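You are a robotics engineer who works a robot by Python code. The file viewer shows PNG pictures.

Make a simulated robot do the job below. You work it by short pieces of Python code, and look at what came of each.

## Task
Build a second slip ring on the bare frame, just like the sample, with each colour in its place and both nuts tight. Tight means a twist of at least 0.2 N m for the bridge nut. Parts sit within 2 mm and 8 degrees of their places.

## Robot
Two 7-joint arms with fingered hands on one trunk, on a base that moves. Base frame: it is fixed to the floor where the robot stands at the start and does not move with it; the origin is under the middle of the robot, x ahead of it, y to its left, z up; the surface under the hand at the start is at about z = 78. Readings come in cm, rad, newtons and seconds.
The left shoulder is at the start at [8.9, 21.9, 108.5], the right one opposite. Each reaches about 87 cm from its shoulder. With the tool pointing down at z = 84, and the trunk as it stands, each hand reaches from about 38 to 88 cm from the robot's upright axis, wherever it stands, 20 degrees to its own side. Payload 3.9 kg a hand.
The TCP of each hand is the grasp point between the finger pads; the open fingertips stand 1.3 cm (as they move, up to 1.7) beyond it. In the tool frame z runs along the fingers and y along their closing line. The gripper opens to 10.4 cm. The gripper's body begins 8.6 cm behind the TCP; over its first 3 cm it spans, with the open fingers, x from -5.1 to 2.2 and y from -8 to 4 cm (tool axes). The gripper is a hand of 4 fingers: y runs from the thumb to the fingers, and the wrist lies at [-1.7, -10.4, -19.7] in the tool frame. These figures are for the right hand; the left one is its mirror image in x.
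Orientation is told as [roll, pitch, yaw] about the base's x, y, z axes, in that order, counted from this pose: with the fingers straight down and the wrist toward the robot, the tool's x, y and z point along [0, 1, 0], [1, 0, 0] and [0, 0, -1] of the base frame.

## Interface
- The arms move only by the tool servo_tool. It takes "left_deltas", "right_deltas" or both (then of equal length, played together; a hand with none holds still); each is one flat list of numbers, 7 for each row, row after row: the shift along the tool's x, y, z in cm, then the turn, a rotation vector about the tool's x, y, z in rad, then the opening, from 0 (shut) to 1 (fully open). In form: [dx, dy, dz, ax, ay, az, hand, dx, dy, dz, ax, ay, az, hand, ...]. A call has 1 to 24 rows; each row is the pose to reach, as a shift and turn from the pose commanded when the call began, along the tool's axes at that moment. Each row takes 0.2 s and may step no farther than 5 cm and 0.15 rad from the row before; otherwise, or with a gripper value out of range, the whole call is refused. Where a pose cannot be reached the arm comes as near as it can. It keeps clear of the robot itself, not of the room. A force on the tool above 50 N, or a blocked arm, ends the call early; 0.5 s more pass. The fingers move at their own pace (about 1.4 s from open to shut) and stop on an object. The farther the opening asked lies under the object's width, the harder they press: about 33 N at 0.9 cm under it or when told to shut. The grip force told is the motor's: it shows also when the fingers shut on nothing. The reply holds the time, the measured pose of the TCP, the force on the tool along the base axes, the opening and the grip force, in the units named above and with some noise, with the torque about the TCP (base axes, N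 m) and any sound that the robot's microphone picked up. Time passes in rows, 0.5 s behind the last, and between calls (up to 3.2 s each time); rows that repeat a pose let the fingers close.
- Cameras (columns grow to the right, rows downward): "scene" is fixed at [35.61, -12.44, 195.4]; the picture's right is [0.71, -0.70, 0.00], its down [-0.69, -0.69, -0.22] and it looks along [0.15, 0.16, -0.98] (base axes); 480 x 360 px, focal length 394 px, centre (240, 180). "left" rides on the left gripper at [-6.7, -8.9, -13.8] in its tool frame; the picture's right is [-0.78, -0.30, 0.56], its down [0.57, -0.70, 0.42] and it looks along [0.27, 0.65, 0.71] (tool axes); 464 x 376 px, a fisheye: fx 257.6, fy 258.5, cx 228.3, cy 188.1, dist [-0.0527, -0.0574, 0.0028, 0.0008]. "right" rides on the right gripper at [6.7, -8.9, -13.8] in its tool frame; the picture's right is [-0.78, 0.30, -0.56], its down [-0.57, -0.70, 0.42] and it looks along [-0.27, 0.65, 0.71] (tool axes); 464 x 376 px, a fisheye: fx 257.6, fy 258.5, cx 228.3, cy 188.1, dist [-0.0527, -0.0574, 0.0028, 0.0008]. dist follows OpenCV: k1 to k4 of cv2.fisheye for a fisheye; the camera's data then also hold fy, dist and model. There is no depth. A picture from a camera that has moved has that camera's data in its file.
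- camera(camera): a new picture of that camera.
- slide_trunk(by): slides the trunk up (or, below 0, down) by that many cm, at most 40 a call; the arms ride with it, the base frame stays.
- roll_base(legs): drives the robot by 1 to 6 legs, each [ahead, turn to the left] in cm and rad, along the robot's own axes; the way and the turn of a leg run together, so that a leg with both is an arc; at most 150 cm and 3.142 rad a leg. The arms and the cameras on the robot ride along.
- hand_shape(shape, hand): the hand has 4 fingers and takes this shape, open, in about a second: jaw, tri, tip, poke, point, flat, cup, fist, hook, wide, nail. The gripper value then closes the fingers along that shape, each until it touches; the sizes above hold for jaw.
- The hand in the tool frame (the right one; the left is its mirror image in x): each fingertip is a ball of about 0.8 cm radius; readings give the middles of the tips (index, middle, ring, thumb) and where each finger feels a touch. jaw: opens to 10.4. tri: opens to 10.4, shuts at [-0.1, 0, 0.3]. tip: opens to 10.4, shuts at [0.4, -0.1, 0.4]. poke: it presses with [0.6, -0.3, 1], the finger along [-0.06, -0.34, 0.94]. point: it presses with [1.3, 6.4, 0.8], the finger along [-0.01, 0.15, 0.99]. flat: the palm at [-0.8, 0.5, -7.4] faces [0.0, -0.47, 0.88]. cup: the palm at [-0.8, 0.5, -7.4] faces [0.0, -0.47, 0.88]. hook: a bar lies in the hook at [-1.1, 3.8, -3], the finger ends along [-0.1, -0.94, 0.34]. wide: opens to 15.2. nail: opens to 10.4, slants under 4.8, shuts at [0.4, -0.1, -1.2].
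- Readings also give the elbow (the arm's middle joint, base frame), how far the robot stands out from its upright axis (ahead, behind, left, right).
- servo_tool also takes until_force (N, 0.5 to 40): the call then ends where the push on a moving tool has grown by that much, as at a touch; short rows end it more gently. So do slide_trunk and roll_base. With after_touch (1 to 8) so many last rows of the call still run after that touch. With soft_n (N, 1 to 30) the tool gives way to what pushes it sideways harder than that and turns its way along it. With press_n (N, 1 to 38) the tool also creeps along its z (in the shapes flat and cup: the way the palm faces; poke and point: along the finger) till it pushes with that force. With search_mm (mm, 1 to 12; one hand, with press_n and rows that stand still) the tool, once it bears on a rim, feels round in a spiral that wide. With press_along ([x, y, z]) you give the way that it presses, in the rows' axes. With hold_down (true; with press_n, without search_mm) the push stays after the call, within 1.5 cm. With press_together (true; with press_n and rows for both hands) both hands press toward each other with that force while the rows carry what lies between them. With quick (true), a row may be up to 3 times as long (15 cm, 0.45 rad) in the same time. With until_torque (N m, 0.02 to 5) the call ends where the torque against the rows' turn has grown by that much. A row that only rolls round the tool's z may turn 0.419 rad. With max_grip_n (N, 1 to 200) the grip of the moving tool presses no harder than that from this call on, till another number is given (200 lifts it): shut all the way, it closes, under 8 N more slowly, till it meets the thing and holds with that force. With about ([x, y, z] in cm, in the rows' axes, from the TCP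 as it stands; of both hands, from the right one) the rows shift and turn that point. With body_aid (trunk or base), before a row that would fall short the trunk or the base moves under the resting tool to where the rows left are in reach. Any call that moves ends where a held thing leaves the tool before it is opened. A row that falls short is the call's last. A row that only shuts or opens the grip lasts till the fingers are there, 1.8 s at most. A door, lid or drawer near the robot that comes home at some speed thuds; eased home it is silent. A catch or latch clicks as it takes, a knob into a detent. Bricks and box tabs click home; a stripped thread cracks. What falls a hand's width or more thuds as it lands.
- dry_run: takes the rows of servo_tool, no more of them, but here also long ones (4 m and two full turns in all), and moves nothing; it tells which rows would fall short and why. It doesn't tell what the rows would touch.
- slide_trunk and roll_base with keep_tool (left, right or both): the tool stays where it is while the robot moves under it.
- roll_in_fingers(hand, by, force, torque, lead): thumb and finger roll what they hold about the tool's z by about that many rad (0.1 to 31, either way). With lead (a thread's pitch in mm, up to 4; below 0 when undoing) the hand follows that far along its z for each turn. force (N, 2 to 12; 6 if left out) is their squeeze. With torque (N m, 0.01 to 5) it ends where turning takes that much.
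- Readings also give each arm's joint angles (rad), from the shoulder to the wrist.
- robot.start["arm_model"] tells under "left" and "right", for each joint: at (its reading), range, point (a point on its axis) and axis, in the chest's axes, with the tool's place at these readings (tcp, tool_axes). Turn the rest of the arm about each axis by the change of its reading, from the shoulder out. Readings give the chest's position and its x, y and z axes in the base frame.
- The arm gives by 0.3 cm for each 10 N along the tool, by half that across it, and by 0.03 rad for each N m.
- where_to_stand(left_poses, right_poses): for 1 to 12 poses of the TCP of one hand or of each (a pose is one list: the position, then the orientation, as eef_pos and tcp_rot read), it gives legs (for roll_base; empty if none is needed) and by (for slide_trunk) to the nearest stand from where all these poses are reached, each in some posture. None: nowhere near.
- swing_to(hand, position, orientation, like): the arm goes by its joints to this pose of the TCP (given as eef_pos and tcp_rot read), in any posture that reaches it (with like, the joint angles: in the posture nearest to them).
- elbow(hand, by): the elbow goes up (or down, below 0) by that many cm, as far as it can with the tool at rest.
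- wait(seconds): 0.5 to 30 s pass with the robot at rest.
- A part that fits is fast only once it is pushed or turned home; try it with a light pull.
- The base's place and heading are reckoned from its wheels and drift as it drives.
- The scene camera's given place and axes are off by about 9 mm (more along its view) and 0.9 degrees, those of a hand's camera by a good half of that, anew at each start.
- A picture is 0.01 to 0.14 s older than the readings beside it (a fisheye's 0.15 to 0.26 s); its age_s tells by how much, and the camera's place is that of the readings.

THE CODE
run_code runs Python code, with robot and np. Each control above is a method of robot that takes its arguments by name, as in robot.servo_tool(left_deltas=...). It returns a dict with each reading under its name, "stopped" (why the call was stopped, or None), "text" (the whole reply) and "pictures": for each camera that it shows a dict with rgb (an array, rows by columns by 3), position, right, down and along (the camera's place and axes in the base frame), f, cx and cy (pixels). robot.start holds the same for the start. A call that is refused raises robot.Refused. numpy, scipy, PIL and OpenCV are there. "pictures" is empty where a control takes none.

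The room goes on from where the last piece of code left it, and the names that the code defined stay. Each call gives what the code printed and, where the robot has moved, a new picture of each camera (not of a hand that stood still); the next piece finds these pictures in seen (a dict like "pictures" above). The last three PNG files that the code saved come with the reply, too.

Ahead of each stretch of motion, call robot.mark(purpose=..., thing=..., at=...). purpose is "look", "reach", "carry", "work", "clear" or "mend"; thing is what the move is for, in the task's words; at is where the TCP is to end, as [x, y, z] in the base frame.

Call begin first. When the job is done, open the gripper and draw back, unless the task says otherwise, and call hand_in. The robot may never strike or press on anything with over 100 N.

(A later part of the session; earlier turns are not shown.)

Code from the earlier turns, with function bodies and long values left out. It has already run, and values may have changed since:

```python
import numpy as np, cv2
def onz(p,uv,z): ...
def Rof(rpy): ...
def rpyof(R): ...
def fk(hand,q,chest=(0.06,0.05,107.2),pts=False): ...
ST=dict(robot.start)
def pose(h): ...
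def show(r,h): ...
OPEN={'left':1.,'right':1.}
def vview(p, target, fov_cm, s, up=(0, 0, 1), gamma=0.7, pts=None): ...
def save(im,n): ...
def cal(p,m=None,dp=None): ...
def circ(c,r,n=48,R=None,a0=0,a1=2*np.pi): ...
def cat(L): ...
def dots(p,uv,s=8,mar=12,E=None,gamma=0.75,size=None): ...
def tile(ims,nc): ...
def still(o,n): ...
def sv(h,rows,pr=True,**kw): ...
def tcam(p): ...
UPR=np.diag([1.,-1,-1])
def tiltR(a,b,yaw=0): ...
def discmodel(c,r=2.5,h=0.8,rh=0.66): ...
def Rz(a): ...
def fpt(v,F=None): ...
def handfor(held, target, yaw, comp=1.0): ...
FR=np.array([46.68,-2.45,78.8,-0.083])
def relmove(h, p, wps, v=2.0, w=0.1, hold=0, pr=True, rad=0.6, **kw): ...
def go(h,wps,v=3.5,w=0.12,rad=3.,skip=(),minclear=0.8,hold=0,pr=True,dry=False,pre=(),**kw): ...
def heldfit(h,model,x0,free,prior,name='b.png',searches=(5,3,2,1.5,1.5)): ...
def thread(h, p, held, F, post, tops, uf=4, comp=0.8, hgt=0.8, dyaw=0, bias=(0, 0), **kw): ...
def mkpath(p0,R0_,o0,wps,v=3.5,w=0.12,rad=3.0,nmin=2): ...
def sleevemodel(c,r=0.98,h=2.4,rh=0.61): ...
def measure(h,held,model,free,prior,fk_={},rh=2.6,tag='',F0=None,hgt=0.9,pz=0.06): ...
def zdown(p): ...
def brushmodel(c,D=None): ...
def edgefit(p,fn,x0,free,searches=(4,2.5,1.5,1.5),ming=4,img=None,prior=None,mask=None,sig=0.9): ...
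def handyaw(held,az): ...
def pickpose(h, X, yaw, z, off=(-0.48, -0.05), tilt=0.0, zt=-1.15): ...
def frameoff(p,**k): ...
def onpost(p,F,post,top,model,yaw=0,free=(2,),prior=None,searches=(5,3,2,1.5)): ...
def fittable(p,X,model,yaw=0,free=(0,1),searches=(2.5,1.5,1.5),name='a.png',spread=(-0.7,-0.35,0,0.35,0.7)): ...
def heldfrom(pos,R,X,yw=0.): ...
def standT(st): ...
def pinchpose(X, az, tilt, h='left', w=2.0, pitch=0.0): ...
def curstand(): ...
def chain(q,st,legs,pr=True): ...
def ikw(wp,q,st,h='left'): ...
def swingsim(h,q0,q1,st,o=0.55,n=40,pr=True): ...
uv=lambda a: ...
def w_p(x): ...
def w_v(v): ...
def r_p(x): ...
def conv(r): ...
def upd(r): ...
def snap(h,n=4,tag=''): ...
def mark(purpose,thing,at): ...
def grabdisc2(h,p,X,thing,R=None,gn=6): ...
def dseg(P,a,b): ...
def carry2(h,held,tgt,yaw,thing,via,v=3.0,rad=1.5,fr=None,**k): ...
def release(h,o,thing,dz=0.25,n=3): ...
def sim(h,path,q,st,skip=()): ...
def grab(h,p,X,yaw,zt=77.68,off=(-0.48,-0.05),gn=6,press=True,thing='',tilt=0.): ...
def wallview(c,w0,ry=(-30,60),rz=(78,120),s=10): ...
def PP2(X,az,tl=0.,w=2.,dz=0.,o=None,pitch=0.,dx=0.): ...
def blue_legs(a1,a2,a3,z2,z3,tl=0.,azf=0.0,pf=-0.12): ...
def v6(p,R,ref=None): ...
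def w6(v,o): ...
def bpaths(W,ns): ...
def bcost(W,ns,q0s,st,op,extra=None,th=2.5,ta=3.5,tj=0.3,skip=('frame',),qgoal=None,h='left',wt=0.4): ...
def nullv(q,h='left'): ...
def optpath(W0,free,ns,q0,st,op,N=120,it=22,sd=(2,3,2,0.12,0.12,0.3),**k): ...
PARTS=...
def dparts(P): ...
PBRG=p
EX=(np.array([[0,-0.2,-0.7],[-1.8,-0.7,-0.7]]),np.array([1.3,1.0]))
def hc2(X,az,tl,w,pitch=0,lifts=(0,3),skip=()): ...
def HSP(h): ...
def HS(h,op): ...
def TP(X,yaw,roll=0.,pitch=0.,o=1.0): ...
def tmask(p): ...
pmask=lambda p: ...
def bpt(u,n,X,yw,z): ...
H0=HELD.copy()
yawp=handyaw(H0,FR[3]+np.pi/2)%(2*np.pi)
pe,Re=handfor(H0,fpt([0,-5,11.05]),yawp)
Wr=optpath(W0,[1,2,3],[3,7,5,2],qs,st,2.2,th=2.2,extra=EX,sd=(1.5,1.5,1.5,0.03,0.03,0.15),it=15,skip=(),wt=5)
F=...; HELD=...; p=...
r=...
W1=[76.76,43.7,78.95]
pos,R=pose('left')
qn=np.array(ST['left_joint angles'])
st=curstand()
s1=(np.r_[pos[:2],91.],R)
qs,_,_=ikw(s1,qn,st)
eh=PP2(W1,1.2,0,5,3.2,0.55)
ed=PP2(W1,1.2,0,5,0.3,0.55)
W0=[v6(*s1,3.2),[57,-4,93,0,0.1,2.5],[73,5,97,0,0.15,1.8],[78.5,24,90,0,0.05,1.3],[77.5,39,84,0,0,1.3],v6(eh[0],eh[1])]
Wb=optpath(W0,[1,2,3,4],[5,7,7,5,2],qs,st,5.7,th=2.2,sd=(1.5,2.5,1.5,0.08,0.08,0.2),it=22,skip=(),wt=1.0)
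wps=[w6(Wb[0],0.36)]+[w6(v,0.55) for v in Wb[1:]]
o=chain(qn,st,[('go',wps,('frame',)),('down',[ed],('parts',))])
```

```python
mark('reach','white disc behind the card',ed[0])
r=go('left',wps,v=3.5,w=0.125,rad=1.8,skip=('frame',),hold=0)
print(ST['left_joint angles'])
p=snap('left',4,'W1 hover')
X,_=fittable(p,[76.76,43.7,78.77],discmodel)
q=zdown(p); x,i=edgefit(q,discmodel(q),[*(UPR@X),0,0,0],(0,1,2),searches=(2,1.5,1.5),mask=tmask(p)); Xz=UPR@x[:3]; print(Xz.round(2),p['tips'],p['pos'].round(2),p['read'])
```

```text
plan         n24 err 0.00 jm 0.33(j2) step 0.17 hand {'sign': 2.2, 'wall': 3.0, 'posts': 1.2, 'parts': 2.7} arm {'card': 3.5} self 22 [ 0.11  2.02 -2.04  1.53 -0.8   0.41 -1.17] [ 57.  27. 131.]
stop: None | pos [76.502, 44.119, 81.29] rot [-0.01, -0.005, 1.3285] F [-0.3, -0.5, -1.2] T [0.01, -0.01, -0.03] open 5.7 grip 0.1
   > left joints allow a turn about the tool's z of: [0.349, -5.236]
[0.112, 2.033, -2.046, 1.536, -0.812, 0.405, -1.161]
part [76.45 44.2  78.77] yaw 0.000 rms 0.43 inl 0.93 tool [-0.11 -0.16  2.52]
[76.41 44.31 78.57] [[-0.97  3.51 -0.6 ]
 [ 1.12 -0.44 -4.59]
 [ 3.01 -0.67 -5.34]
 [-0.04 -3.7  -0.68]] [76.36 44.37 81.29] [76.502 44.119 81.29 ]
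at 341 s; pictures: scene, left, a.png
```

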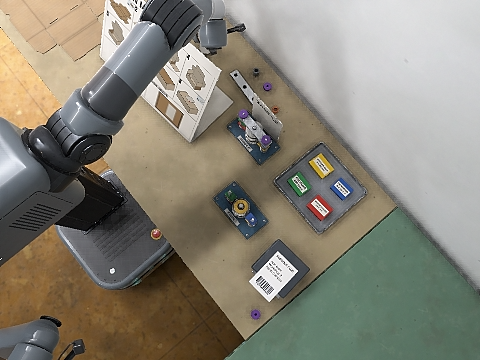

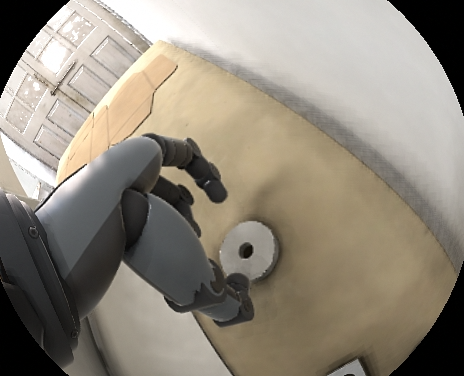

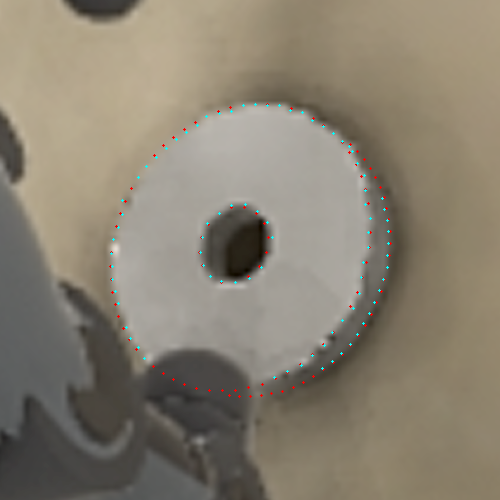

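```python
r=upd(robot.wait(seconds=0.5))
p=snap('left',4,'W1 hover 2')
X,_=fittable(p,[76.6,43.9,78.77],discmodel)
q=zdown(p); x,i=edgefit(q,discmodel(q),[*(UPR@X),0,0,0],(0,1,2),searches=(2,1.5,1.5),mask=tmask(p)); Xz=UPR@x[:3]; print(Xz.round(2),p['pos'].round(2),p['read'])
```

```text
part [76.41 44.07 78.77] yaw 0.000 rms 0.42 inl 0.95 tool [-0.09 -0.3   2.54]
[76.37 44.18 78.58] [76.37 44.37 81.32] [76.512 44.109 81.31 ]
at 342 s; pictures: scene, a.png
```

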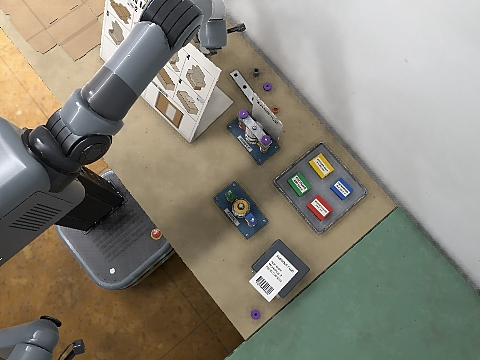

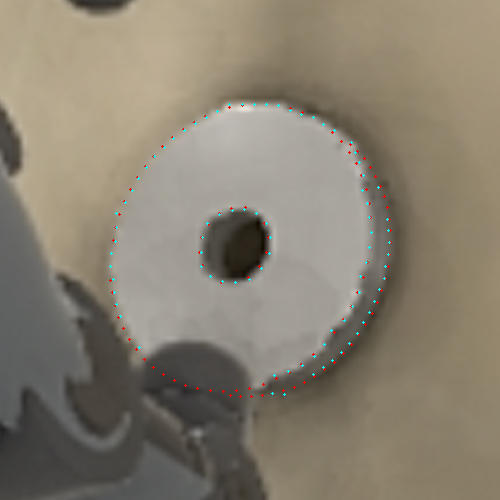

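```python
X=np.array([76.39,44.12,78.77]); PARTS.pop('W1')
r=grabdisc2('left',p,X,'white disc behind the card',R=Rof([0,0,rpyof(p['R'])[2]]))
if r['left_gripper_force']>3:
    pos,R=pose('left'); x0=heldfrom(pos,R,X); x0[:2]=[-0.48,0.0]; print(x0.round(2))
    p2,HELD=heldfit('left',discmodel,x0,(0,1,2,3,4),(0.3,0.3,0.1,0.05,0.05,1))
```

```text
down [76.038, 43.81, 78.54] [75.97 44.2  78.55] [-0.4, -0.4, -0.9] None
stop: None | pos [75.977, 43.829, 78.31] rot [0.003, 0.005, 1.3315] F [-0.6, -0.1, 7.1] T [0.0, -0.08, -0.06] open 5.69 grip 0.1
   > left_mean force: [-0.36, -0.42, 4.25]
   > left_touch: [[-1.4, 3.37, 0.29], -, -, [-0.51, -3.62, 0.33]]
   > right_mean force: [-0.12, 0.17, 0.01]
   > left joints allow a turn about the tool's z of: [0.349, -5.061]
   tips [[-0.97, 3.51, -0.6], [1.12, -0.44, -4.59], [3.01, -0.67, -5.34], [-0.04, -3.7, -0.68]]
stop: None | pos [75.988, 43.79, 77.73] rot [0.008, 0.008, 1.3295] F [0.4, 0.5, 1.4] T [-0.03, -0.02, 0.02] open 4.4 grip 6.1
   > left_mean force: [0.27, -0.13, 0.95]
   > left_touch: [[-0.89, 2.45, -1.16], -, -, [-0.07, -2.6, -1.11]]
   > right_mean force: [0.02, 0.04, -0.04]
   > left joints allow a turn about the tool's z of: [0.349, -5.061]
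   tips [[-0.95, 2.85, -1.19], [1.08, -0.38, -5.52], [3.11, -0.63, -6.34], [0.02, -3.16, -1.33]]
[-0.48  0.   -1.05 -0.01 -0.01 -2.9 ]
held [-0.357  0.111 -1.009 -0.001 -0.017 -2.9  ] rms 0.34 inl 0.91
at 346 s; pictures: scene, left, b.png
```

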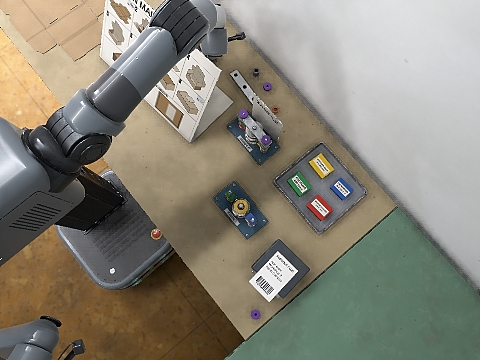

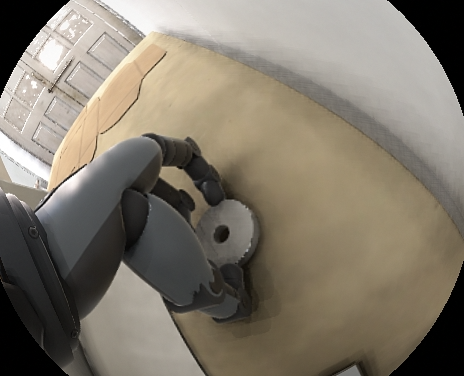

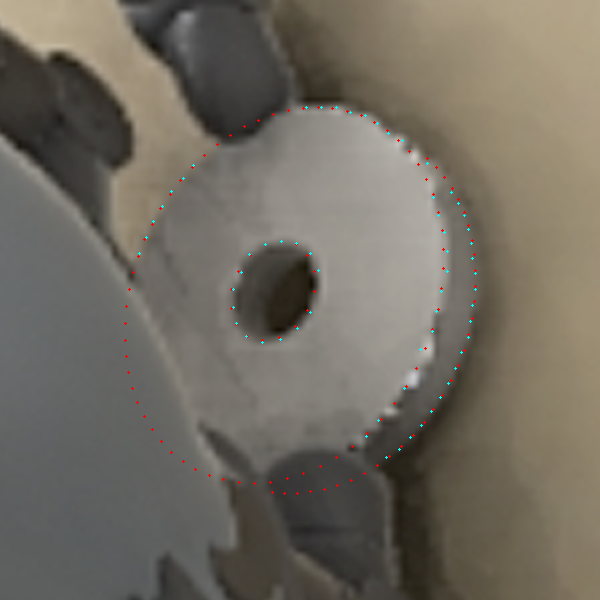

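```python
H0=HELD.copy(); H0[2]=-0.93; H0[3]=-0.02; pe,Re=handfor(H0,fpt([0,0,10.1]),0.15)
pos,R=pose('left'); qn=np.array(ST['left_joint angles']); st=curstand(); s1=(pos+[0,0,2.2],R); qs,_,_=ikw(s1,qn,st)
EXD=(np.array([[-0.4+1.7*np.cos(a),1.7*np.sin(a),-0.6] for a in np.arange(0,6.28,0.785)]),np.full(8,0.85))
W0=[v6(*s1),[77.5,34,84,0,0,1.35],[76.5,20,92,0,0,1.3],[69,8,97.5,0,0,1.0],[53,-1,92.5,0,0,0.4],v6(pe+[0,0,2.0],Re)]
Wr=optpath(W0,[1,2,3,4],[3,5,5,6,2],qs,st,4.9,th=2.3,extra=EXD,sd=(1.5,2.5,1.5,0.04,0.04,0.2),it=20,skip=(),wt=5)
wps=[w6(v,0) for v in Wr[1:]]+[(pe,Re,0)]
go('left',wps,v=3.6,w=0.13,rad=1.5,pre=(0.5,1.3,2.2),skip=('frame',),dry=True)
```

```text
cost 10.1
[[75.99 43.79 79.93  0.01  0.01  1.33]
 [78.08 33.96 83.5   0.02  0.    1.3 ]
 [76.87 17.4  93.17  0.01  0.01  1.25]
 [71.22  8.73 98.14  0.    0.    1.07]
 [52.45 -0.23 92.09  0.03  0.01  0.33]
 [46.52 -1.95 90.05  0.02  0.02  0.15]]
plan         n25 err 0.00 jm 0.31(j2) step 0.11 hand {'sign': 2.4} arm {'card': 3.6} self 22 [ 0.45  1.67 -0.81  2.12 -2.06  1.68 -0.67] [ 58.  20. 123.]
every row is in reach
left fingertips at the last pose, as now bent (base frame): [[49.0, -4.3, 88.8], [45.7, -2.8, 93.2], [45.1, -0.9, 94.0], [43.0, -4.1, 89.0]]
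at 346 s; pictures: scene
```

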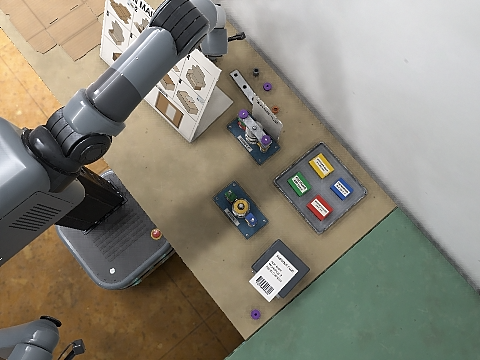

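```python
mark('carry','white disc',pe-[0,0,2.9])
r=go('left',wps,v=3.7,w=0.13,rad=1.5,pre=(0.6,1.7),skip=('frame',))
if not r['stopped']:
    upd(robot.wait(seconds=0.5))
    p,HELD,F=measure('left',H0,discmodel,(0,1,2,3,4),(0.3,0.3,0.12,0.1,0.1),fk_=dict(lev=(4.8,6.4,6.4),parts=('plate','label','shaft','postL','postR')),tag='W1 over shaft',pz=0.1)
```

```text
plan         n24 err 0.00 jm 0.32(j2) step 0.11 hand {'sign': 2.4} arm {'card': 3.5} self 22 [ 0.46  1.67 -0.82  2.12 -2.06  1.68 -0.67] [ 58.  20. 123.]
stop: None | pos [46.251, -1.818, 87.67] rot [0.016, 0.018, 0.1495] F [-0.8, -0.6, -0.7] T [-0.01, 0.03, 0.0] open 4.34 grip 6.3
   > left_touch: [[-0.79, 2.3, -1.03], -, -, [-0.37, -2.63, -0.46]]
   > left joints allow a turn about the tool's z of: [3.316, -2.967]
held [-0.488 -0.073 -0.87  -0.069 -0.039 -2.9  ] rms 0.41 inl 0.87 | frame [46.669 -2.176 78.849 -0.081] prior [46.66 -2.33 78.83 -0.08] rms 0.41 inl 0.91
   part top in frame [-0.44 -0.27  9.54] bottom [-0.39 -0.27  8.65] axis [-0.055  0.006  0.998] yaw rel -1.099
at 352 s; pictures: scene, left, a.png
```

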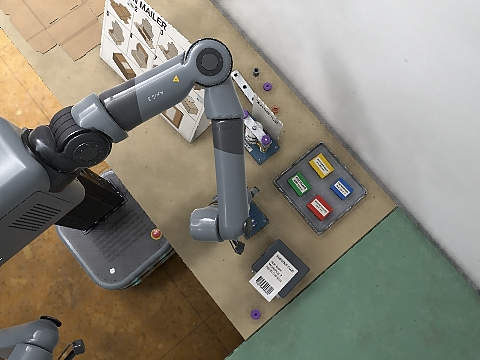

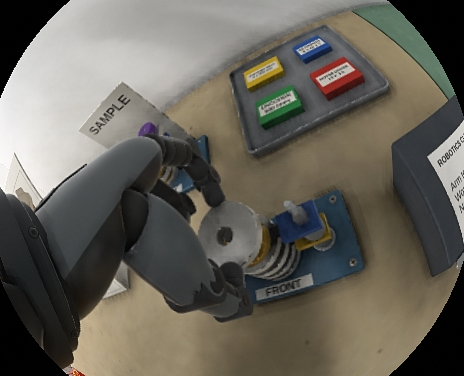

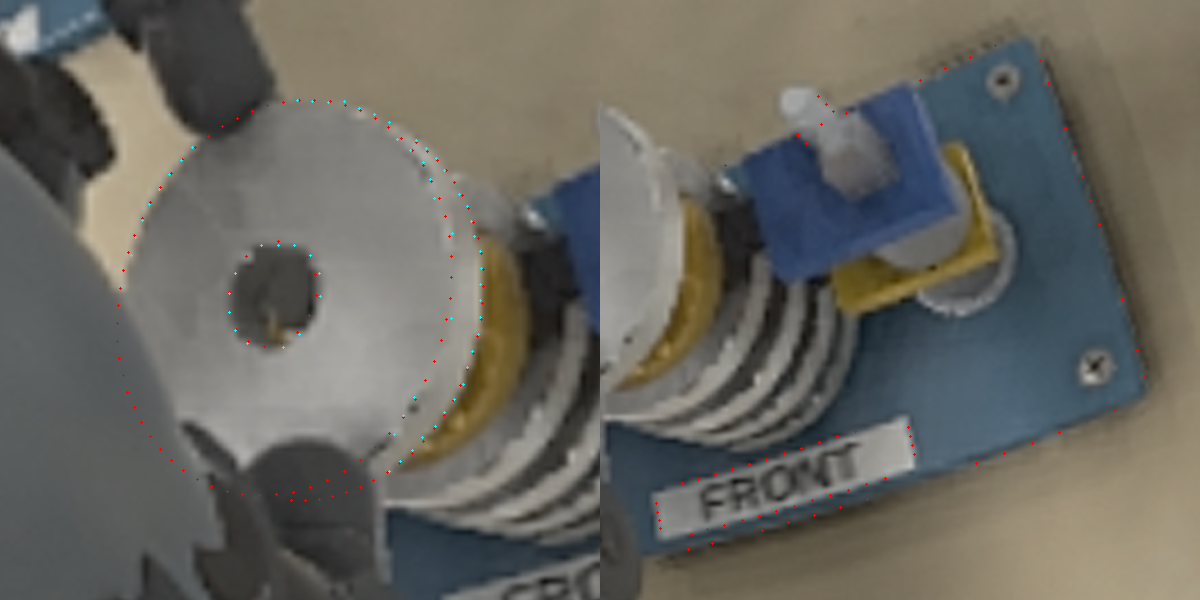

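```python
r=thread('left',p,HELD,F,0,[9.6,9.55,9.3,9.0,8.6,8.1,7.7,7.4])
if not r['stopped']:
    r=release('left',0.56,'white disc',n=4); show(r,'left')
    p2=snap('left',2,'W1 released'); F2=frameoff(p2,lev=(4.8,7.2,6.4),parts=('plate','label','postR')); print(F2.round(2))
    save(onpost(p2,F2,0,7.25,discmodel),'a.png')
```

```text
stop: None | pos [46.809, -1.698, 85.59] rot [0.032, 0.061, 0.1525] F [-2.0, -1.6, 0.1] T [0.0, 0.0, -0.01] open 4.22 grip 6.3
   > left_touch: [[-0.76, 2.41, -1.03], -, -, [-0.24, -2.62, -0.38]]
   > left joints allow a turn about the tool's z of: [3.316, -4.189]
   tips [[-0.98, 2.82, -1.17], [1.08, -0.22, -5.75], [3.01, -0.37, -6.37], [-0.02, -3.14, -1.28]]
stop: None | pos [46.78, -1.709, 85.76] rot [0.032, 0.061, 0.1525] F [0.1, 0.3, 0.2] T [0.02, 0.0, -0.01] open 5.83 grip 0.0
   > left_mean force: [0.11, -0.1, 0.24]
   > right_mean force: [-0.18, 0.11, 0.09]
   > left joints allow a turn about the tool's z of: [3.316, -3.142]
[46.83 -2.31 78.86 -0.08]
top in frame [0.  0.  7.6] tilt [0. 0.] yaw 0.080 rms 0.48 inl 0.54
at 355 s; pictures: scene, left, a.png
```

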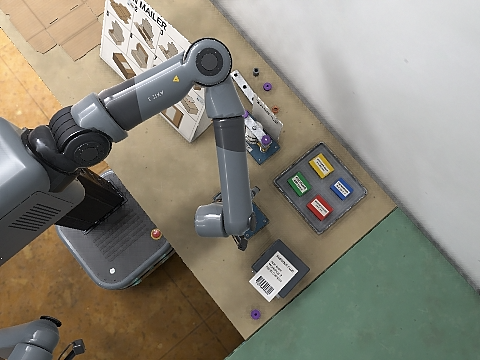

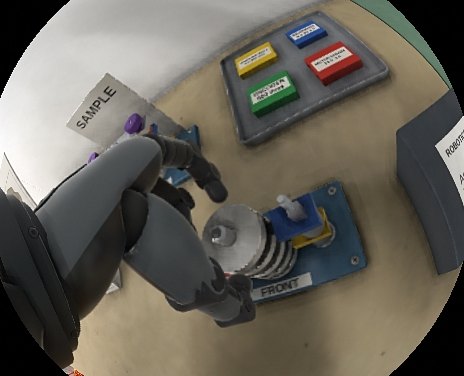

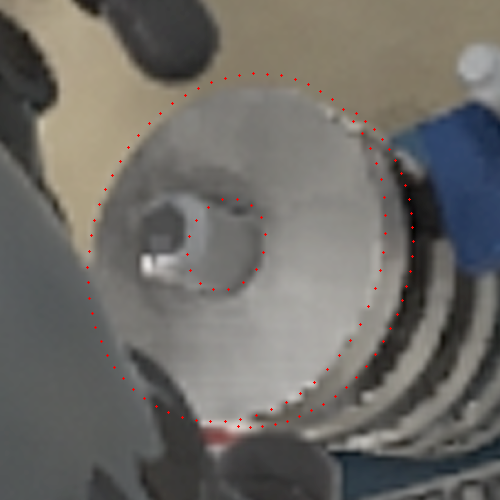

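```python
p2=snap('left',3,'W1 released 2'); F2=frameoff(p2,lev=(4.8,7.2,6.4),parts=('plate','label','postR')); print(F2.round(2))
save(onpost(p2,F2,0,7.2,discmodel,free=(0,1,2),prior=(0.1,0.1,0.3),searches=(3,2,1.5)),'a.png')
c=cal(PBRG)
G4=[81.3,26.3,79.7]
for az in (0.3,0.5,0.7,0.9,1.1,1.3): print(az,[(tl,hc2(G4,az,tl,3.1,lifts=(0,3,8),skip=('parts',))) for tl in (-0.3,-0.2,-0.1,0)])
```

```text
[46.83 -2.31 78.86 -0.08]
top in frame [-0.08  0.01  7.01] tilt [0. 0.] yaw 0.080 rms 0.48 inl 0.82
0.3 [(-0.3, (0.58, 'card', 29)), (-0.2, (1.16, 'card', 29)), (-0.1, (1.25, 'wall', 5)), (0, (1.15, 'wall', 5))]
0.5 [(-0.3, (0.28, 'card', 29)), (-0.2, (1.18, 'card', 29)), (-0.1, (1.8, 'wall', 5)), (0, (1.65, 'wall', 5))]
0.7 [(-0.3, (0.45, 'card', 29)), (-0.2, (1.86, 'card', 29)), (-0.1, (1.63, 'sign', 29)), (0, (1.38, 'sign', 29))]
0.9 [(-0.3, (1.29, 'sign', 29)), (-0.2, (0.95, 'sign', 29)), (-0.1, (1.16, 'sign', 29)), (0, (1.85, 'sign', 29))]
1.1 [(-0.3, (-0.08, 'sign', 29)), (-0.2, (0.65, 'sign', 29)), (-0.1, (1.68, 'wall', 0)), (0, (0.43, 'wall', 0))]
1.3 [(-0.3, (0.05, 'sign', 29)), (-0.2, (1.16, 'wall', 0)), (-0.1, (-0.24, 'wall', 0)), (0, (-1.56, 'wall', 0))]
at 355 s; pictures: a.png
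```

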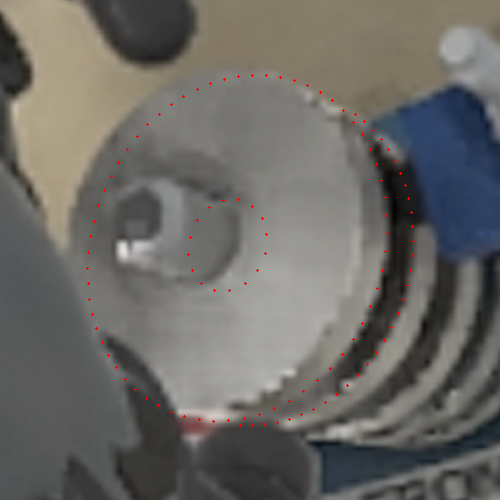

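```python
q=zdown(p2)
def topmodel(c):
    def fn(x):
        R=tiltR(x[3],x[4]); v=R.T@(c['position']-x[:3]); a=np.arctan2(v[1],v[0])
        return cat([circ(x[:3],2.48,36,R,a+np.pi/2,a+1.5*np.pi),circ(x[:3]-R[:,2]*0.8,2.48,20,R,a-1.3,a+0.3),circ(x[:3],0.64,10,R,a-1.4,a+1.4)])
    return fn
ims=[]
for z0 in (7.15,7.3,7.45):
    x,i=edgefit(q,topmodel(q),[*(UPR@fpt([-0.05,0,z0],F2)),0,0,0],(0,1,2),mask=tmask(p2),searches=(2,1.5,1.5),prior=(0.1,0.1,0.3))
    print(z0,((UPR@x[:3]-F2[:3])@Rz(F2[3])).round(2),i['rms'],i['inl']); ims.append(dots(q,i['uv'],size=450,mar=15,E=i['E']))
save(tile(ims,3),'a.png')
```

```text
7.15 [-0.07 -0.1   7.06] 0.43769555094878 0.8484848484848485
7.3 [-0.08 -0.11  7.09] 0.4367386151063579 0.8529411764705882
7.45 [-0.02  0.15  7.44] 0.42157951935617355 0.9565217391304348
at 355 s; pictures: a.png
```

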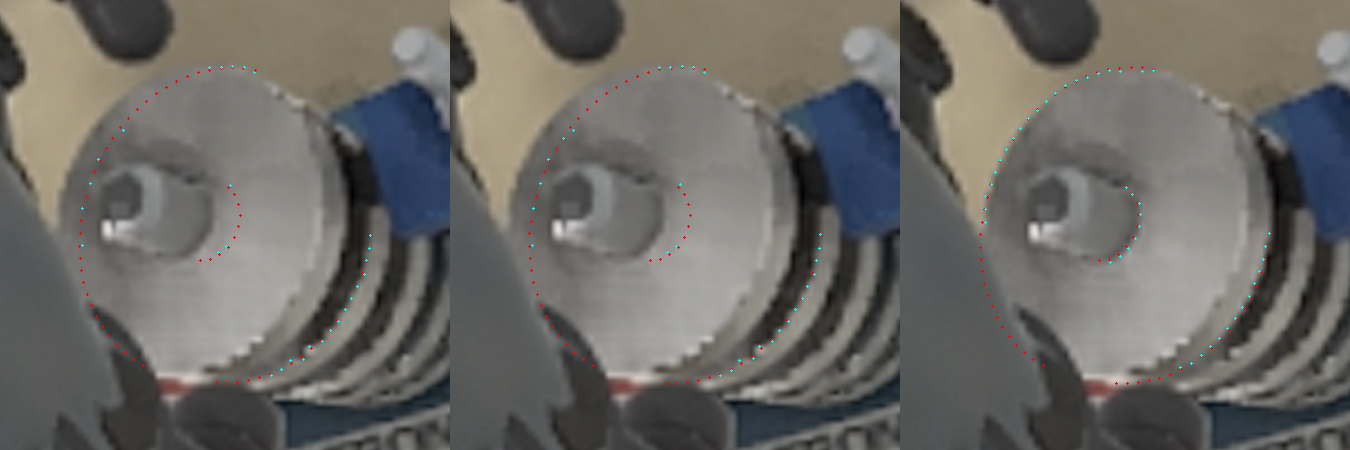

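```python
c=cal(p2)
im=vview(c,fpt([0,0,7.8],F2),(7,7),110,gamma=0.9)
def vdraw(im,c,t,s,pts,col):
    t=np.array(t); a=t-c['position']; D=np.linalg.norm(a); a/=D; rgt=np.cross(a,[0,0,1.]); rgt/=np.linalg.norm(rgt); dn=np.cross(a,rgt)
    for q_ in pts:
        d=q_-c['position']; d=d/(d@a)*D; cv2.circle(im,(int(round(d@rgt*s+im.shape[1]/2)),int(round(d@dn*s+im.shape[0]/2))),1,col,-1)
t=fpt([0,0,7.8],F2)
vdraw(im,c,t,110,circ(fpt([0,0,8.5],F2),0.36,30)[0],(255,0,0)); vdraw(im,c,t,110,circ(fpt([0,0,7.2],F2),0.64,40)[0],(0,255,0)); vdraw(im,c,t,110,circ(fpt([0,0,7.2],F2),2.48,80)[0],(0,255,0))
im2=vview(c,fpt([0,-2.5,6.2],F2),(7,7),110,gamma=0.7)
save(tile([im,im2],2),'a.png'); print((c['position']-F2[:3])@Rz(F2[3]))
```

```text
[-6.19737989 -8.51526566 21.63750334]
at 355 s; pictures: a.png
```

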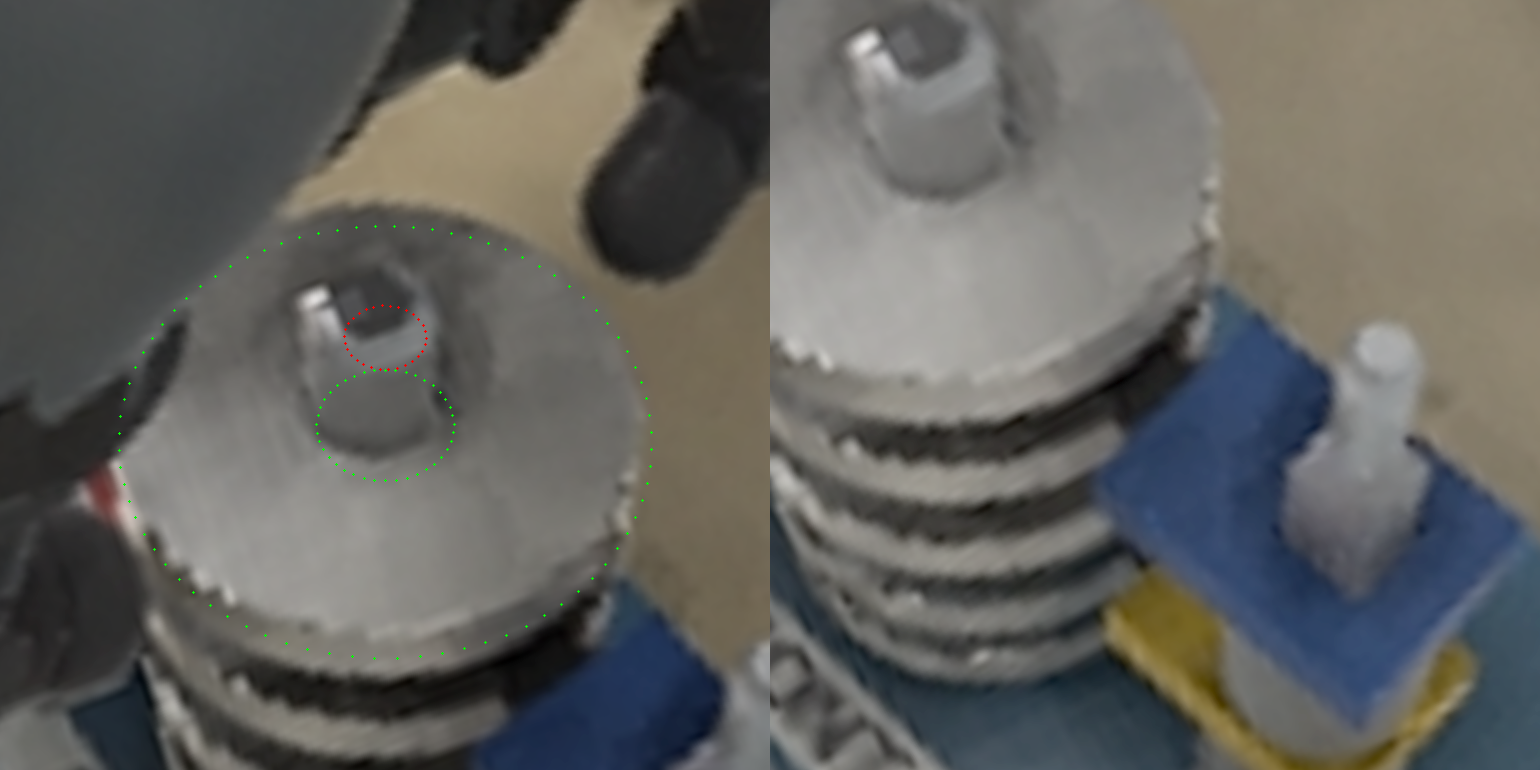

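```python
c=cal(PBRG); print('G4 top',onz(c,np.array([[973,532]])/2.5-0.3,80.37).round(2))
pos,R=pose('left'); qn=np.array(ST['left_joint angles']); st=curstand(); s1=(np.r_[pos[:2],91.],R); qs,_,_=ikw(s1,qn,st)
G4=[81.35,26.2,79.7]; PARTS['G4']=(G4[:2],1.0,80.4)
ed=pickpose('left',G4,1.0,78.3,(-0.4,0.0)); eh=(ed[0]+[0,0,3.7],ed[1])
W0=[v6(*s1),[60,-2,93,0,0,0.4],[74,3,96,0,0,0.8],[79,18,89,0,0,1.0],v6(*eh)]
Wb=optpath(W0,[1,2,3],[4,5,5,4],qs,st,3.1,th=2.0,sd=(1.5,2.5,1.5,0.08,0.08,0.2),it=22,skip=(),wt=1.0)
wps=[w6(Wb[0],0.5)]+[w6(v,0.3) for v in Wb[1:]]
o=chain(qn,st,[('go',wps,('frame',)),('down',[(ed[0],ed[1],0.3)],('parts',))]); print(o[0]['Q'][::3].round(2))
```

```text
G4 top [[81.2  26.16 80.37]]
cost 7.3
[[46.78 -1.71 91.    0.03  0.06  0.15]
 [60.84 -0.93 93.02  0.04  0.03  0.45]
 [74.28  4.7  93.08  0.    0.02  0.76]
 [78.76 15.25 87.18  0.    0.01  0.89]
 [81.01 26.42 82.    0.    0.    1.  ]]
go           n19 err 0.00 jm 0.38(j4) step 0.09 hand {'sign': 1.7, 'wall': 2.8, 'parts': 2.3} arm {'sign': 2.9, 'wall': 4.9} self 23 [ 0.03  2.03 -1.48  1.41 -1.25  0.72 -1.02] [ 57.  26. 131.]
down         n 2 err 0.00 jm 0.61(j2) step 0.07 hand {'sign': 2.5, 'wall': 2.8} arm {'sign': -0.3, 'wall': 4.7} self 24 [ 0.03  1.91 -1.47  1.33 -1.3   0.71 -0.97] [ 58.  25. 128.]
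[[ 0.41  1.7  -0.79  2.11 -2.02  1.62 -0.71]
 [ 0.37  1.94 -0.77  2.02 -1.82  1.51 -0.8 ]
 [ 0.32  2.05 -0.86  1.79 -1.68  1.39 -0.9 ]
 [ 0.26  2.1  -1.    1.55 -1.53  1.26 -0.98]
 [ 0.17  2.11 -1.19  1.5  -1.43  1.05 -0.98]
 [ 0.08  2.07 -1.39  1.45 -1.33  0.83 -0.99]
 [ 0.03  2.03 -1.48  1.41 -1.25  0.72 -1.02]]
at 355 s; pictures: none, as the robot has not moved
```

```python
def scan(X,w,qref,azs,tls,pis=(0.,),lifts=(0,3.5),skip=('parts',),st=None,top=10):
    st=st or curstand(); out=[]
    for az in azs:
        for tl in tls:
            for pi_ in pis:
                pp,R=pinchpose(X,az,tl,'left',w-0.3,pi_); Rb,tb=standT(st); p0_,R0=fk('left',qref,(0,0,0)); path=mkpath(Rb@p0_+tb,Rb@R0,0.3,[(pp+[0,0,lifts[-1]],R,0.3)],3,0.12,1.)
                q=sim('left',path,qref,st)['q']; s=sim('left',[(pp+[0,0,z],R,w/10.4) for z in lifts[::-1]],q,st,skip)
                kh=min(s['hand'],key=s['hand'].get); ka=min(s['arm'],key=s['arm'].get)
                out.append((min(s['hand'][kh]+0.5,s['arm'][ka]) if s['err']<0.1 else -9,az,tl,pi_,kh,s['hand'][kh],ka,s['arm'][ka],s['jm'],s['q']))
    for x in sorted(out,key=lambda x:-x[0])[:top]: print('%.1f az %.2f tl %.2f pi %.2f hand %s %.1f arm %s %.1f jm %.2f'%x[:9],x[9].round(2))
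    return out
G4=[81.25,26.17,79.7]; qh=o[0]['q']
S=scan(G4,3.1,qh,np.arange(-0.2,1.3,0.2),(-0.2,-0.1,0,0.1,0.2),(0.,0.1),top=16)
```

```text
2.5 az 0.60 tl -0.10 pi 0.10 hand wall 2.0 arm sign 2.6 jm 0.48 [-0.01  1.98 -1.57  1.43 -1.21  0.35 -1.16]
2.3 az 0.80 tl 0.10 pi 0.10 hand wall 1.9 arm sign 2.3 jm 0.56 [ 0.03  1.9  -1.53  1.25 -1.03  0.73 -1.29]
2.2 az 0.80 tl -0.20 pi 0.10 hand wall 2.9 arm sign 2.2 jm 0.48 [-0.02  1.98 -1.54  1.45 -1.26  0.38 -0.88]
1.9 az 0.60 tl -0.20 pi 0.10 hand wall 2.1 arm card 1.9 jm 0.47 [-0.05  1.99 -1.55  1.47 -1.37  0.24 -0.94]
1.9 az 0.40 tl -0.20 pi 0.10 hand wall 1.4 arm card 1.9 jm 0.46 [-0.12  1.99 -1.51  1.47 -1.5   0.11 -0.98]
1.8 az 0.40 tl 0.00 pi 0.00 hand wall 1.4 arm sign 1.8 jm 0.48 [-0.02  1.97 -1.47  1.46 -1.64  0.45 -0.97]
1.8 az 0.60 tl 0.20 pi 0.10 hand wall 1.6 arm sign 1.8 jm 0.57 [ 0.04  1.89 -1.51  1.25 -1.14  0.75 -1.43]
1.8 az 0.60 tl 0.00 pi 0.10 hand wall 1.8 arm sign 1.8 jm 0.50 [ 0.01  1.96 -1.56  1.38 -1.15  0.48 -1.28]
1.8 az 0.40 tl -0.10 pi 0.10 hand wall 1.3 arm card 2.4 jm 0.47 [-0.02  1.99 -1.59  1.45 -1.28  0.21 -1.26]
1.7 az 0.40 tl 0.00 pi 0.10 hand wall 1.2 arm sign 2.7 jm 0.48 [ 0.    1.98 -1.58  1.42 -1.24  0.35 -1.36]
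1.7 az 0.80 tl 0.00 pi 0.10 hand wall 2.6 arm sign 1.7 jm 0.52 [ 0.02  1.94 -1.55  1.33 -1.06  0.6  -1.2 ]
1.6 az 0.40 tl 0.10 pi 0.10 hand wall 1.1 arm sign 1.6 jm 0.50 [ 0.01  1.96 -1.54  1.37 -1.24  0.48 -1.42]
1.6 az 0.80 tl -0.10 pi 0.10 hand wall 2.8 arm sign 1.6 jm 0.49 [ 0.    1.96 -1.56  1.39 -1.13  0.48 -1.07]
1.5 az 0.80 tl 0.20 pi 0.00 hand wall 1.9 arm sign 1.5 jm 0.62 [ 0.05  1.84 -1.45  1.19 -1.22  0.92 -1.21]
1.5 az 0.60 tl 0.10 pi 0.10 hand wall 1.7 arm sign 1.5 jm 0.53 [ 0.02  1.93 -1.53  1.32 -1.13  0.61 -1.36]
1.4 az 0.20 tl 0.10 pi 0.00 hand wall 0.9 arm card 1.8 jm 0.48 [-0.02  1.97 -1.45  1.47 -1.76  0.45 -1.07]
at 355 s; pictures: none, as the robot has not moved
```

```python
S=scan(G4,3.1,qh,(0.45,0.55,0.65),(-0.15,-0.1,-0.05),(0.05,0.08),top=8)
AZ,TL,PI=0.55,-0.1,0.07
ed=PP2(G4,AZ,TL,2.0,0,0.3,PI); eh=PP2(G4,AZ,TL,2.0,3.6,0.3,PI,-0.3)
W0=Wb.copy(); W0[-1]=v6(eh[0],eh[1]); W0[3,5]=0.75
Wb=optpath(W0,[1,2,3],[4,5,5,4],qs,st,3.1,th=2.2,sd=(1.2,2,1.5,0.06,0.06,0.15),it=20,skip=(),wt=1.0)
wps=[w6(Wb[0],0.5)]+[w6(v,0.3) for v in Wb[1:]]
o=chain(qn,st,[('go',wps,('frame',)),('down',[ed],('parts',))]); print(o[0]['Q'][::3].round(2))
```

```text
2.3 az 0.65 tl -0.15 pi 0.08 hand wall 2.3 arm card 2.3 jm 0.47 [-0.03  1.98 -1.54  1.45 -1.34  0.35 -0.96]
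2.3 az 0.55 tl -0.10 pi 0.08 hand wall 1.8 arm card 2.5 jm 0.47 [-0.02  1.98 -1.55  1.44 -1.33  0.34 -1.09]
2.2 az 0.55 tl -0.10 pi 0.05 hand wall 1.9 arm card 2.2 jm 0.48 [-0.03  1.98 -1.51  1.45 -1.45  0.38 -0.97]
2.1 az 0.65 tl -0.15 pi 0.05 hand wall 2.3 arm card 2.1 jm 0.48 [-0.03  1.98 -1.5   1.45 -1.45  0.39 -0.85]
2.1 az 0.55 tl -0.05 pi 0.08 hand wall 1.8 arm sign 2.1 jm 0.48 [-0.01  1.98 -1.55  1.42 -1.28  0.4  -1.17]
2.0 az 0.55 tl -0.15 pi 0.08 hand wall 1.9 arm card 2.0 jm 0.47 [-0.04  1.99 -1.54  1.46 -1.4   0.29 -0.98]
2.0 az 0.45 tl -0.05 pi 0.05 hand wall 1.5 arm card 2.3 jm 0.48 [-0.02  1.98 -1.51  1.45 -1.47  0.37 -1.06]
2.0 az 0.65 tl -0.10 pi 0.08 hand wall 2.2 arm sign 2.0 jm 0.48 [-0.01  1.98 -1.54  1.43 -1.27  0.41 -1.06]
cost 8.3
[[46.78 -1.71 91.    0.03  0.06  0.15]
 [60.45 -0.45 93.3   0.03  0.04  0.41]
 [74.21  4.11 93.41 -0.04  0.06  0.64]
 [78.87 10.99 89.61 -0.05  0.07  0.73]
 [80.76 26.45 81.99 -0.08  0.09  0.77]]
go           n20 err 0.00 jm 0.38(j4) step 0.10 hand {'sign': 2.1, 'wall': 2.2, 'parts': 2.1} arm {'card': 2.3, 'sign': 4.7} self 22 [ 0.08  2.09 -1.63  1.52 -1.28  0.39 -1.13] [ 56.  26. 133.]
down         n 2 err 0.00 jm 0.54(j2) step 0.07 hand {'wall': 1.9} arm {'card': 3.5, 'sign': 2.3} self 24 [ 0.07  1.98 -1.62  1.44 -1.34  0.38 -1.06] [ 58.  26. 129.]
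[[ 0.41  1.7  -0.79  2.11 -2.03  1.62 -0.7 ]
 [ 0.37  1.96 -0.77  2.05 -1.82  1.49 -0.8 ]
 [ 0.32  2.1  -0.87  1.85 -1.68  1.32 -0.91]
 [ 0.28  2.17 -1.03  1.64 -1.54  1.14 -1.02]
 [ 0.22  2.16 -1.24  1.53 -1.42  0.92 -1.08]
 [ 0.14  2.16 -1.45  1.56 -1.36  0.63 -1.09]
 [ 0.08  2.1  -1.61  1.53 -1.29  0.41 -1.12]]
at 355 s; pictures: none, as the robot has not moved
```

```python
mark('reach','long grey spacer',ed[0])
r=go('left',wps,v=3.5,w=0.125,rad=1.8,skip=('frame',),hold=2)
print(ST['left_joint angles'])
p=snap('left',4,'G4 hover')
X,_=fittable(p,[81.25,26.17,80.37],sleevemodel)
print(p['tips'],p['pos'].round(2),p['read'])
```

```text
plan         n22 err 0.00 jm 0.38(j4) step 0.10 hand {'sign': 2.1, 'wall': 2.2, 'parts': 2.1} arm {'card': 2.3, 'sign': 4.7} self 22 [ 0.08  2.09 -1.63  1.52 -1.28  0.39 -1.13] [ 56.  26. 133.]
stop: None | pos [80.85, 26.582, 82.18] rot [-0.082, 0.086, 0.7565] F [-0.9, 0.5, 1.3] T [-0.02, 0.01, 0.04] open 3.18 grip 0.1
   > left_mean force: [0.05, -0.35, -0.19]
   > right_mean force: [0.2, -0.26, -0.32]
   > left joints allow a turn about the tool's z of: [0.349, -2.269]
[0.089, 2.098, -1.644, 1.527, -1.29, 0.379, -1.126]
part [81.38 26.11 80.37] yaw 0.000 rms 0.41 inl 0.92 tool [-0.6   0.18  1.83]
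[[-0.9   2.33 -1.23]
 [ 1.1  -0.25 -4.68]
 [ 3.04 -0.68 -5.44]
 [-0.11 -2.38 -1.28]] [80.85 26.63 82.16] [80.85  26.582 82.18 ]
at 360 s; pictures: scene, left, a.png
```

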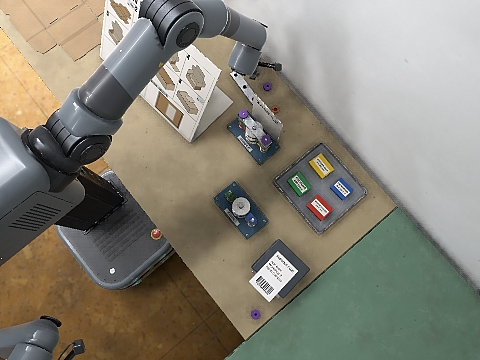

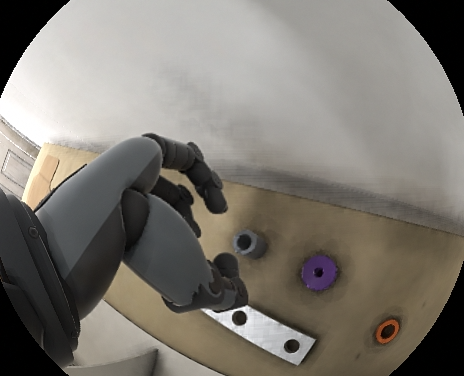

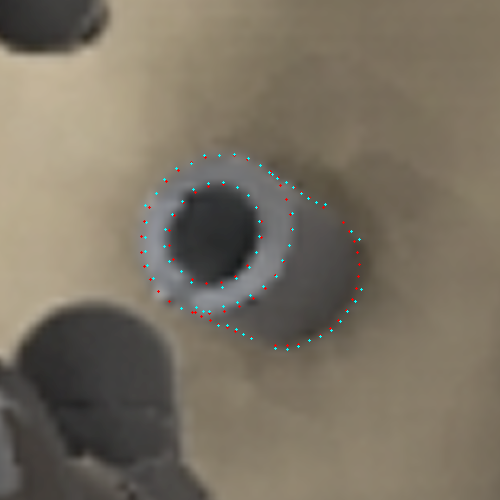

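```python
PG4=p
Rg=p['R']; c_=np.array([-0.42,-0.05,-1.27]); pg=np.array([X[0],X[1],79.62])-Rg@c_; o=OPEN['left']
mark('reach','long grey spacer',pg)
r=relmove('left',p,[(pg+[0,0,2.6],Rg,o),(pg,Rg,o)],v=1.0,rad=0.3)
if not r.get('left_touch'):
    r=sv('left',still(0,5),max_grip_n=8)
    if r['left_gripper_force']>4:
        pos,R=pose('left'); x0=heldfrom(pg,Rg,X); print(x0.round(2))
        p2,HELD=heldfit('left',sleevemodel,x0,(0,1,2,3,4),(0.3,0.3,0.1,0.05,0.05,1),searches=(3,2,1.5,1.5))
```

```text
stop: None | pos [81.087, 26.166, 78.28] rot [-0.082, 0.086, 0.7565] F [0.6, 0.6, 0.3] T [0.01, -0.02, 0.01] open 3.18 grip 0.1
   > left joints allow a turn about the tool's z of: [0.349, -1.745]
   tips [[-0.9, 2.33, -1.23], [1.1, -0.25, -4.68], [3.04, -0.68, -5.44], [-0.11, -2.38, -1.28]]
stop: None | pos [81.178, 26.128, 78.38] rot [-0.082, 0.084, 0.7565] F [0.4, 0.1, 1.3] T [0.01, -0.03, -0.01] open 1.46 grip 8.2
   > left_mean force: [0.08, 0.03, 0.39]
   > left_touch: [[-0.34, 0.79, -0.8], -, -, [-0.02, -1.08, -1.38]]
   > right_mean force: [-0.08, -0.01, 0.01]
   > left joints allow a turn about the tool's z of: [0.349, -1.745]
   tips [[-0.79, 1.27, -1.18], [1.09, -0.33, -5.46], [2.99, -0.63, -6.16], [-0.02, -1.67, -1.45]]
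[-0.48 -0.11 -2.01 -0.09  0.08 -2.33]
held [-0.55  -0.225 -2.008 -0.091  0.074 -2.332] rms 0.48 inl 0.73
at 363 s; pictures: scene, left, b.png
```

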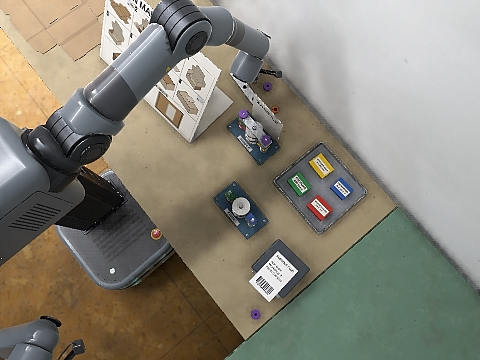

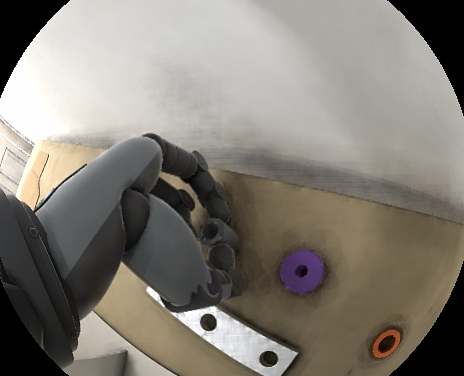

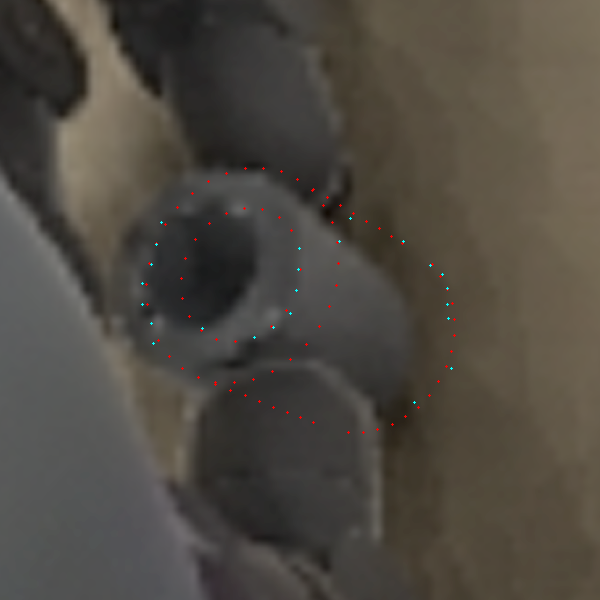

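```python
tc=tcam(p2); best=None
for dx in (-0.3,-0.15,0):
    for dy in (-0.2,0):
        x,i=edgefit(tc,sleevemodel(tc),[dx,dy,-2.0,-0.09,0.08,0],(0,1,2,3,4),mask=tmask(p2),prior=(0.3,0.3,0.08,0.05,0.05),searches=(2.5,2,1.5,1.5),ming=2.5); s=i['ok'].sum(); print(x.round(2),s,round(i['rms'],2))
        if best is None or s>best[0]: best=(s,x,i)
_,HELD,i=best; save(dots(tc,i['uv'],size=600,mar=20,E=i['E'],gamma=0.55),'b.png')
```

```text
[-0.32 -0.25 -1.99 -0.07  0.11  0.  ] 24 0.45
[-0.18  0.06 -1.99 -0.04  0.13  0.  ] 37 0.39
[-0.15 -0.01 -2.   -0.08  0.11  0.  ] 32 0.37
[-0.18  0.06 -1.99 -0.04  0.13  0.  ] 36 0.38
[-0.14 -0.01 -1.99 -0.08  0.11  0.  ] 33 0.41
[-0.17  0.07 -1.98 -0.05  0.13  0.  ] 35 0.36
at 363 s; pictures: b.png
```

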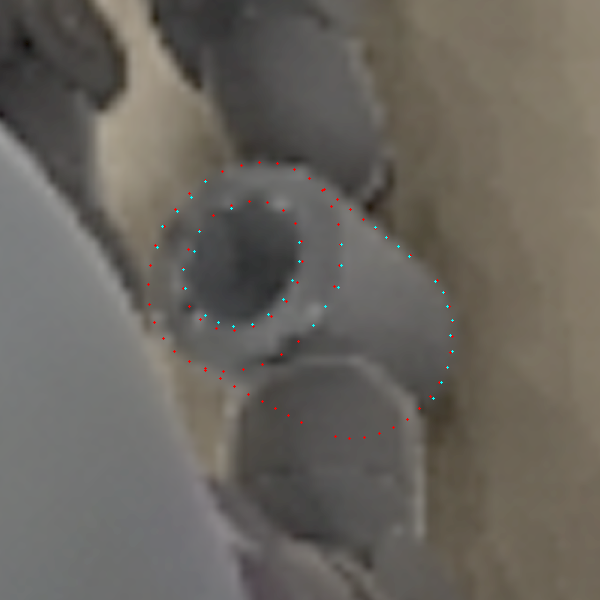

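```python
PARTS.pop('G4'); H0=HELD.copy(); H0[3:5]=[-0.07,0.1]; pe,Re=handfor(H0,fpt([0,5,12.7]),0.35)
pos,R=pose('left'); qn=np.array(ST['left_joint angles']); st=curstand(); s1=(pos+[-0.1,0,2.2],R); qs,_,_=ikw(s1,qn,st)
EXS=(np.array([[-0.15,0,-0.4]]),np.array([1.1]))
W0=[v6(*s1),[80.3,22,85,-0.08,0.08,0.76],[78.8,11,90,-0.07,0.07,0.73],[73,4,96,-0.08,0.07,0.6],[56,2,93.5,-0.1,0.07,0.4],v6(pe+[0,0,1.5],Re)]
Wr=optpath(W0,[1,2,3,4],[2,4,3,5,3],qs,st,1.9,th=2.3,extra=EXS,sd=(1.2,2,1.5,0.04,0.04,0.15),it=18,skip=(),wt=5)
wps=[w6(v,0) for v in Wr[1:]]+[(pe,Re,0)]
mark('carry','long grey spacer',pe-[0,0,4.2])
r=go('left',wps,v=3.3,w=0.12,rad=1.5,pre=(0.6,1.7),skip=('frame',),hold=2)
if not r['stopped']:
    p,HELD,F=measure('left',H0,sleevemodel,(0,1,2,3,4),(0.2,0.2,0.12,0.08,0.08),fk_=dict(lev=(4.8,7.2,6.4),parts=('plate','label','shaft','postL','postR')),rh=1.1,hgt=2.4,tag='G4 over post',pz=0.1)
```

```text
cost 8.0
[[81.08 26.13 80.58 -0.08  0.08  0.76]
 [79.82 18.   86.45 -0.08  0.08  0.75]
 [78.11 10.08 91.83 -0.09  0.08  0.72]
 [71.03  2.31 95.49 -0.1   0.08  0.63]
 [57.03  0.24 92.95 -0.09  0.07  0.54]
 [46.92  2.6  91.08 -0.1   0.07  0.35]]
plan         n24 err 0.00 jm 0.22(j4) step 0.09 hand {'sign': 2.2, 'wall': 2.1, 'posts': 2.0, 'parts': 2.3} arm {'card': 3.3, 'sign': 2.4} self 20 [ 0.29  1.9  -0.72  2.29 -1.94  1.52 -0.38] [ 58.  23. 129.]
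stop: None | pos [47.059, 2.307, 89.83] rot [-0.102, 0.072, 0.3535] F [0.0, -1.1, -0.1] T [-0.02, -0.01, 0.0] open 1.45 grip 3.4
   > left_mean force: [-0.28, 0.21, -0.35]
   > left_touch: [[-0.41, 0.79, -0.89], -, -, [0.06, -1.05, -1.28]]
   > right_mean force: [0.2, 0.02, 0.14]
   > left joints allow a turn about the tool's z of: [0.698, -3.84]
code13:16: RuntimeWarning: invalid value encountered in divide
  a,b=np.array(a,float),np.array(b,float); t=np.linspace(m,1-m,n)[:,None]; T=(b-a)/np.linalg.norm(b-a)
Traceback (most recent call last):
  File "code193", line 10, in <module>
    p,HELD,F=measure('left',H0,sleevemodel,(0,1,2,3,4),(0.2,0.2,0.12,0.08,0.08),fk_=dict(lev=(4.8,7.2,6.4),parts=('plate','label','shaft','postL','postR')),rh=1.1,hgt=2.4,tag='G4 over post',pz=0.1)
             ~~~~~~~^^^^^^^^^^^^^^^^^^^^^^^^^^^^^^^^^^^^^^^^^^^^^^^^^^^^^^^^^^^^^^^^^^^^^^^^^^^^^^^^^^^^^^^^^^^^^^^^^^^^^^^^^^^^^^^^^^^^^^^^^^^^^^^^^^^^^^^^^^^^^^^^^^^^^^^^^^^^^^^^^^^^^^^^^^^^^^^^^
  File "code43", line 10, in measure
    F,j=fitframe(p,hmask(p,np.r_[x[:5],0,hgt],rh),F0,prior=(0.3,0.3,pz,0.002),**fk_)
        ~~~~~~~~^^^^^^^^^^^^^^^^^^^^^^^^^^^^^^^^^^^^^^^^^^^^^^^^^^^^^^^^^^^^^^^^^^^^
  File "code31", line 47, in fitframe
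    return edgefit(c,framemodel(c,F0,**k),F0,free,searches=(3,2,1.5,1.2),mask=mask,prior=[prior[j] for j in free],ming=2.5)
  File "code51", line 15, in edgefit
    o=least_squares(res,x[free],diff_step=None,x_scale='jac',max_nfev=30); x[free]=o.x
ValueError: Residuals are not finite in the initial point.
at 368 s; pictures: scene, left
```

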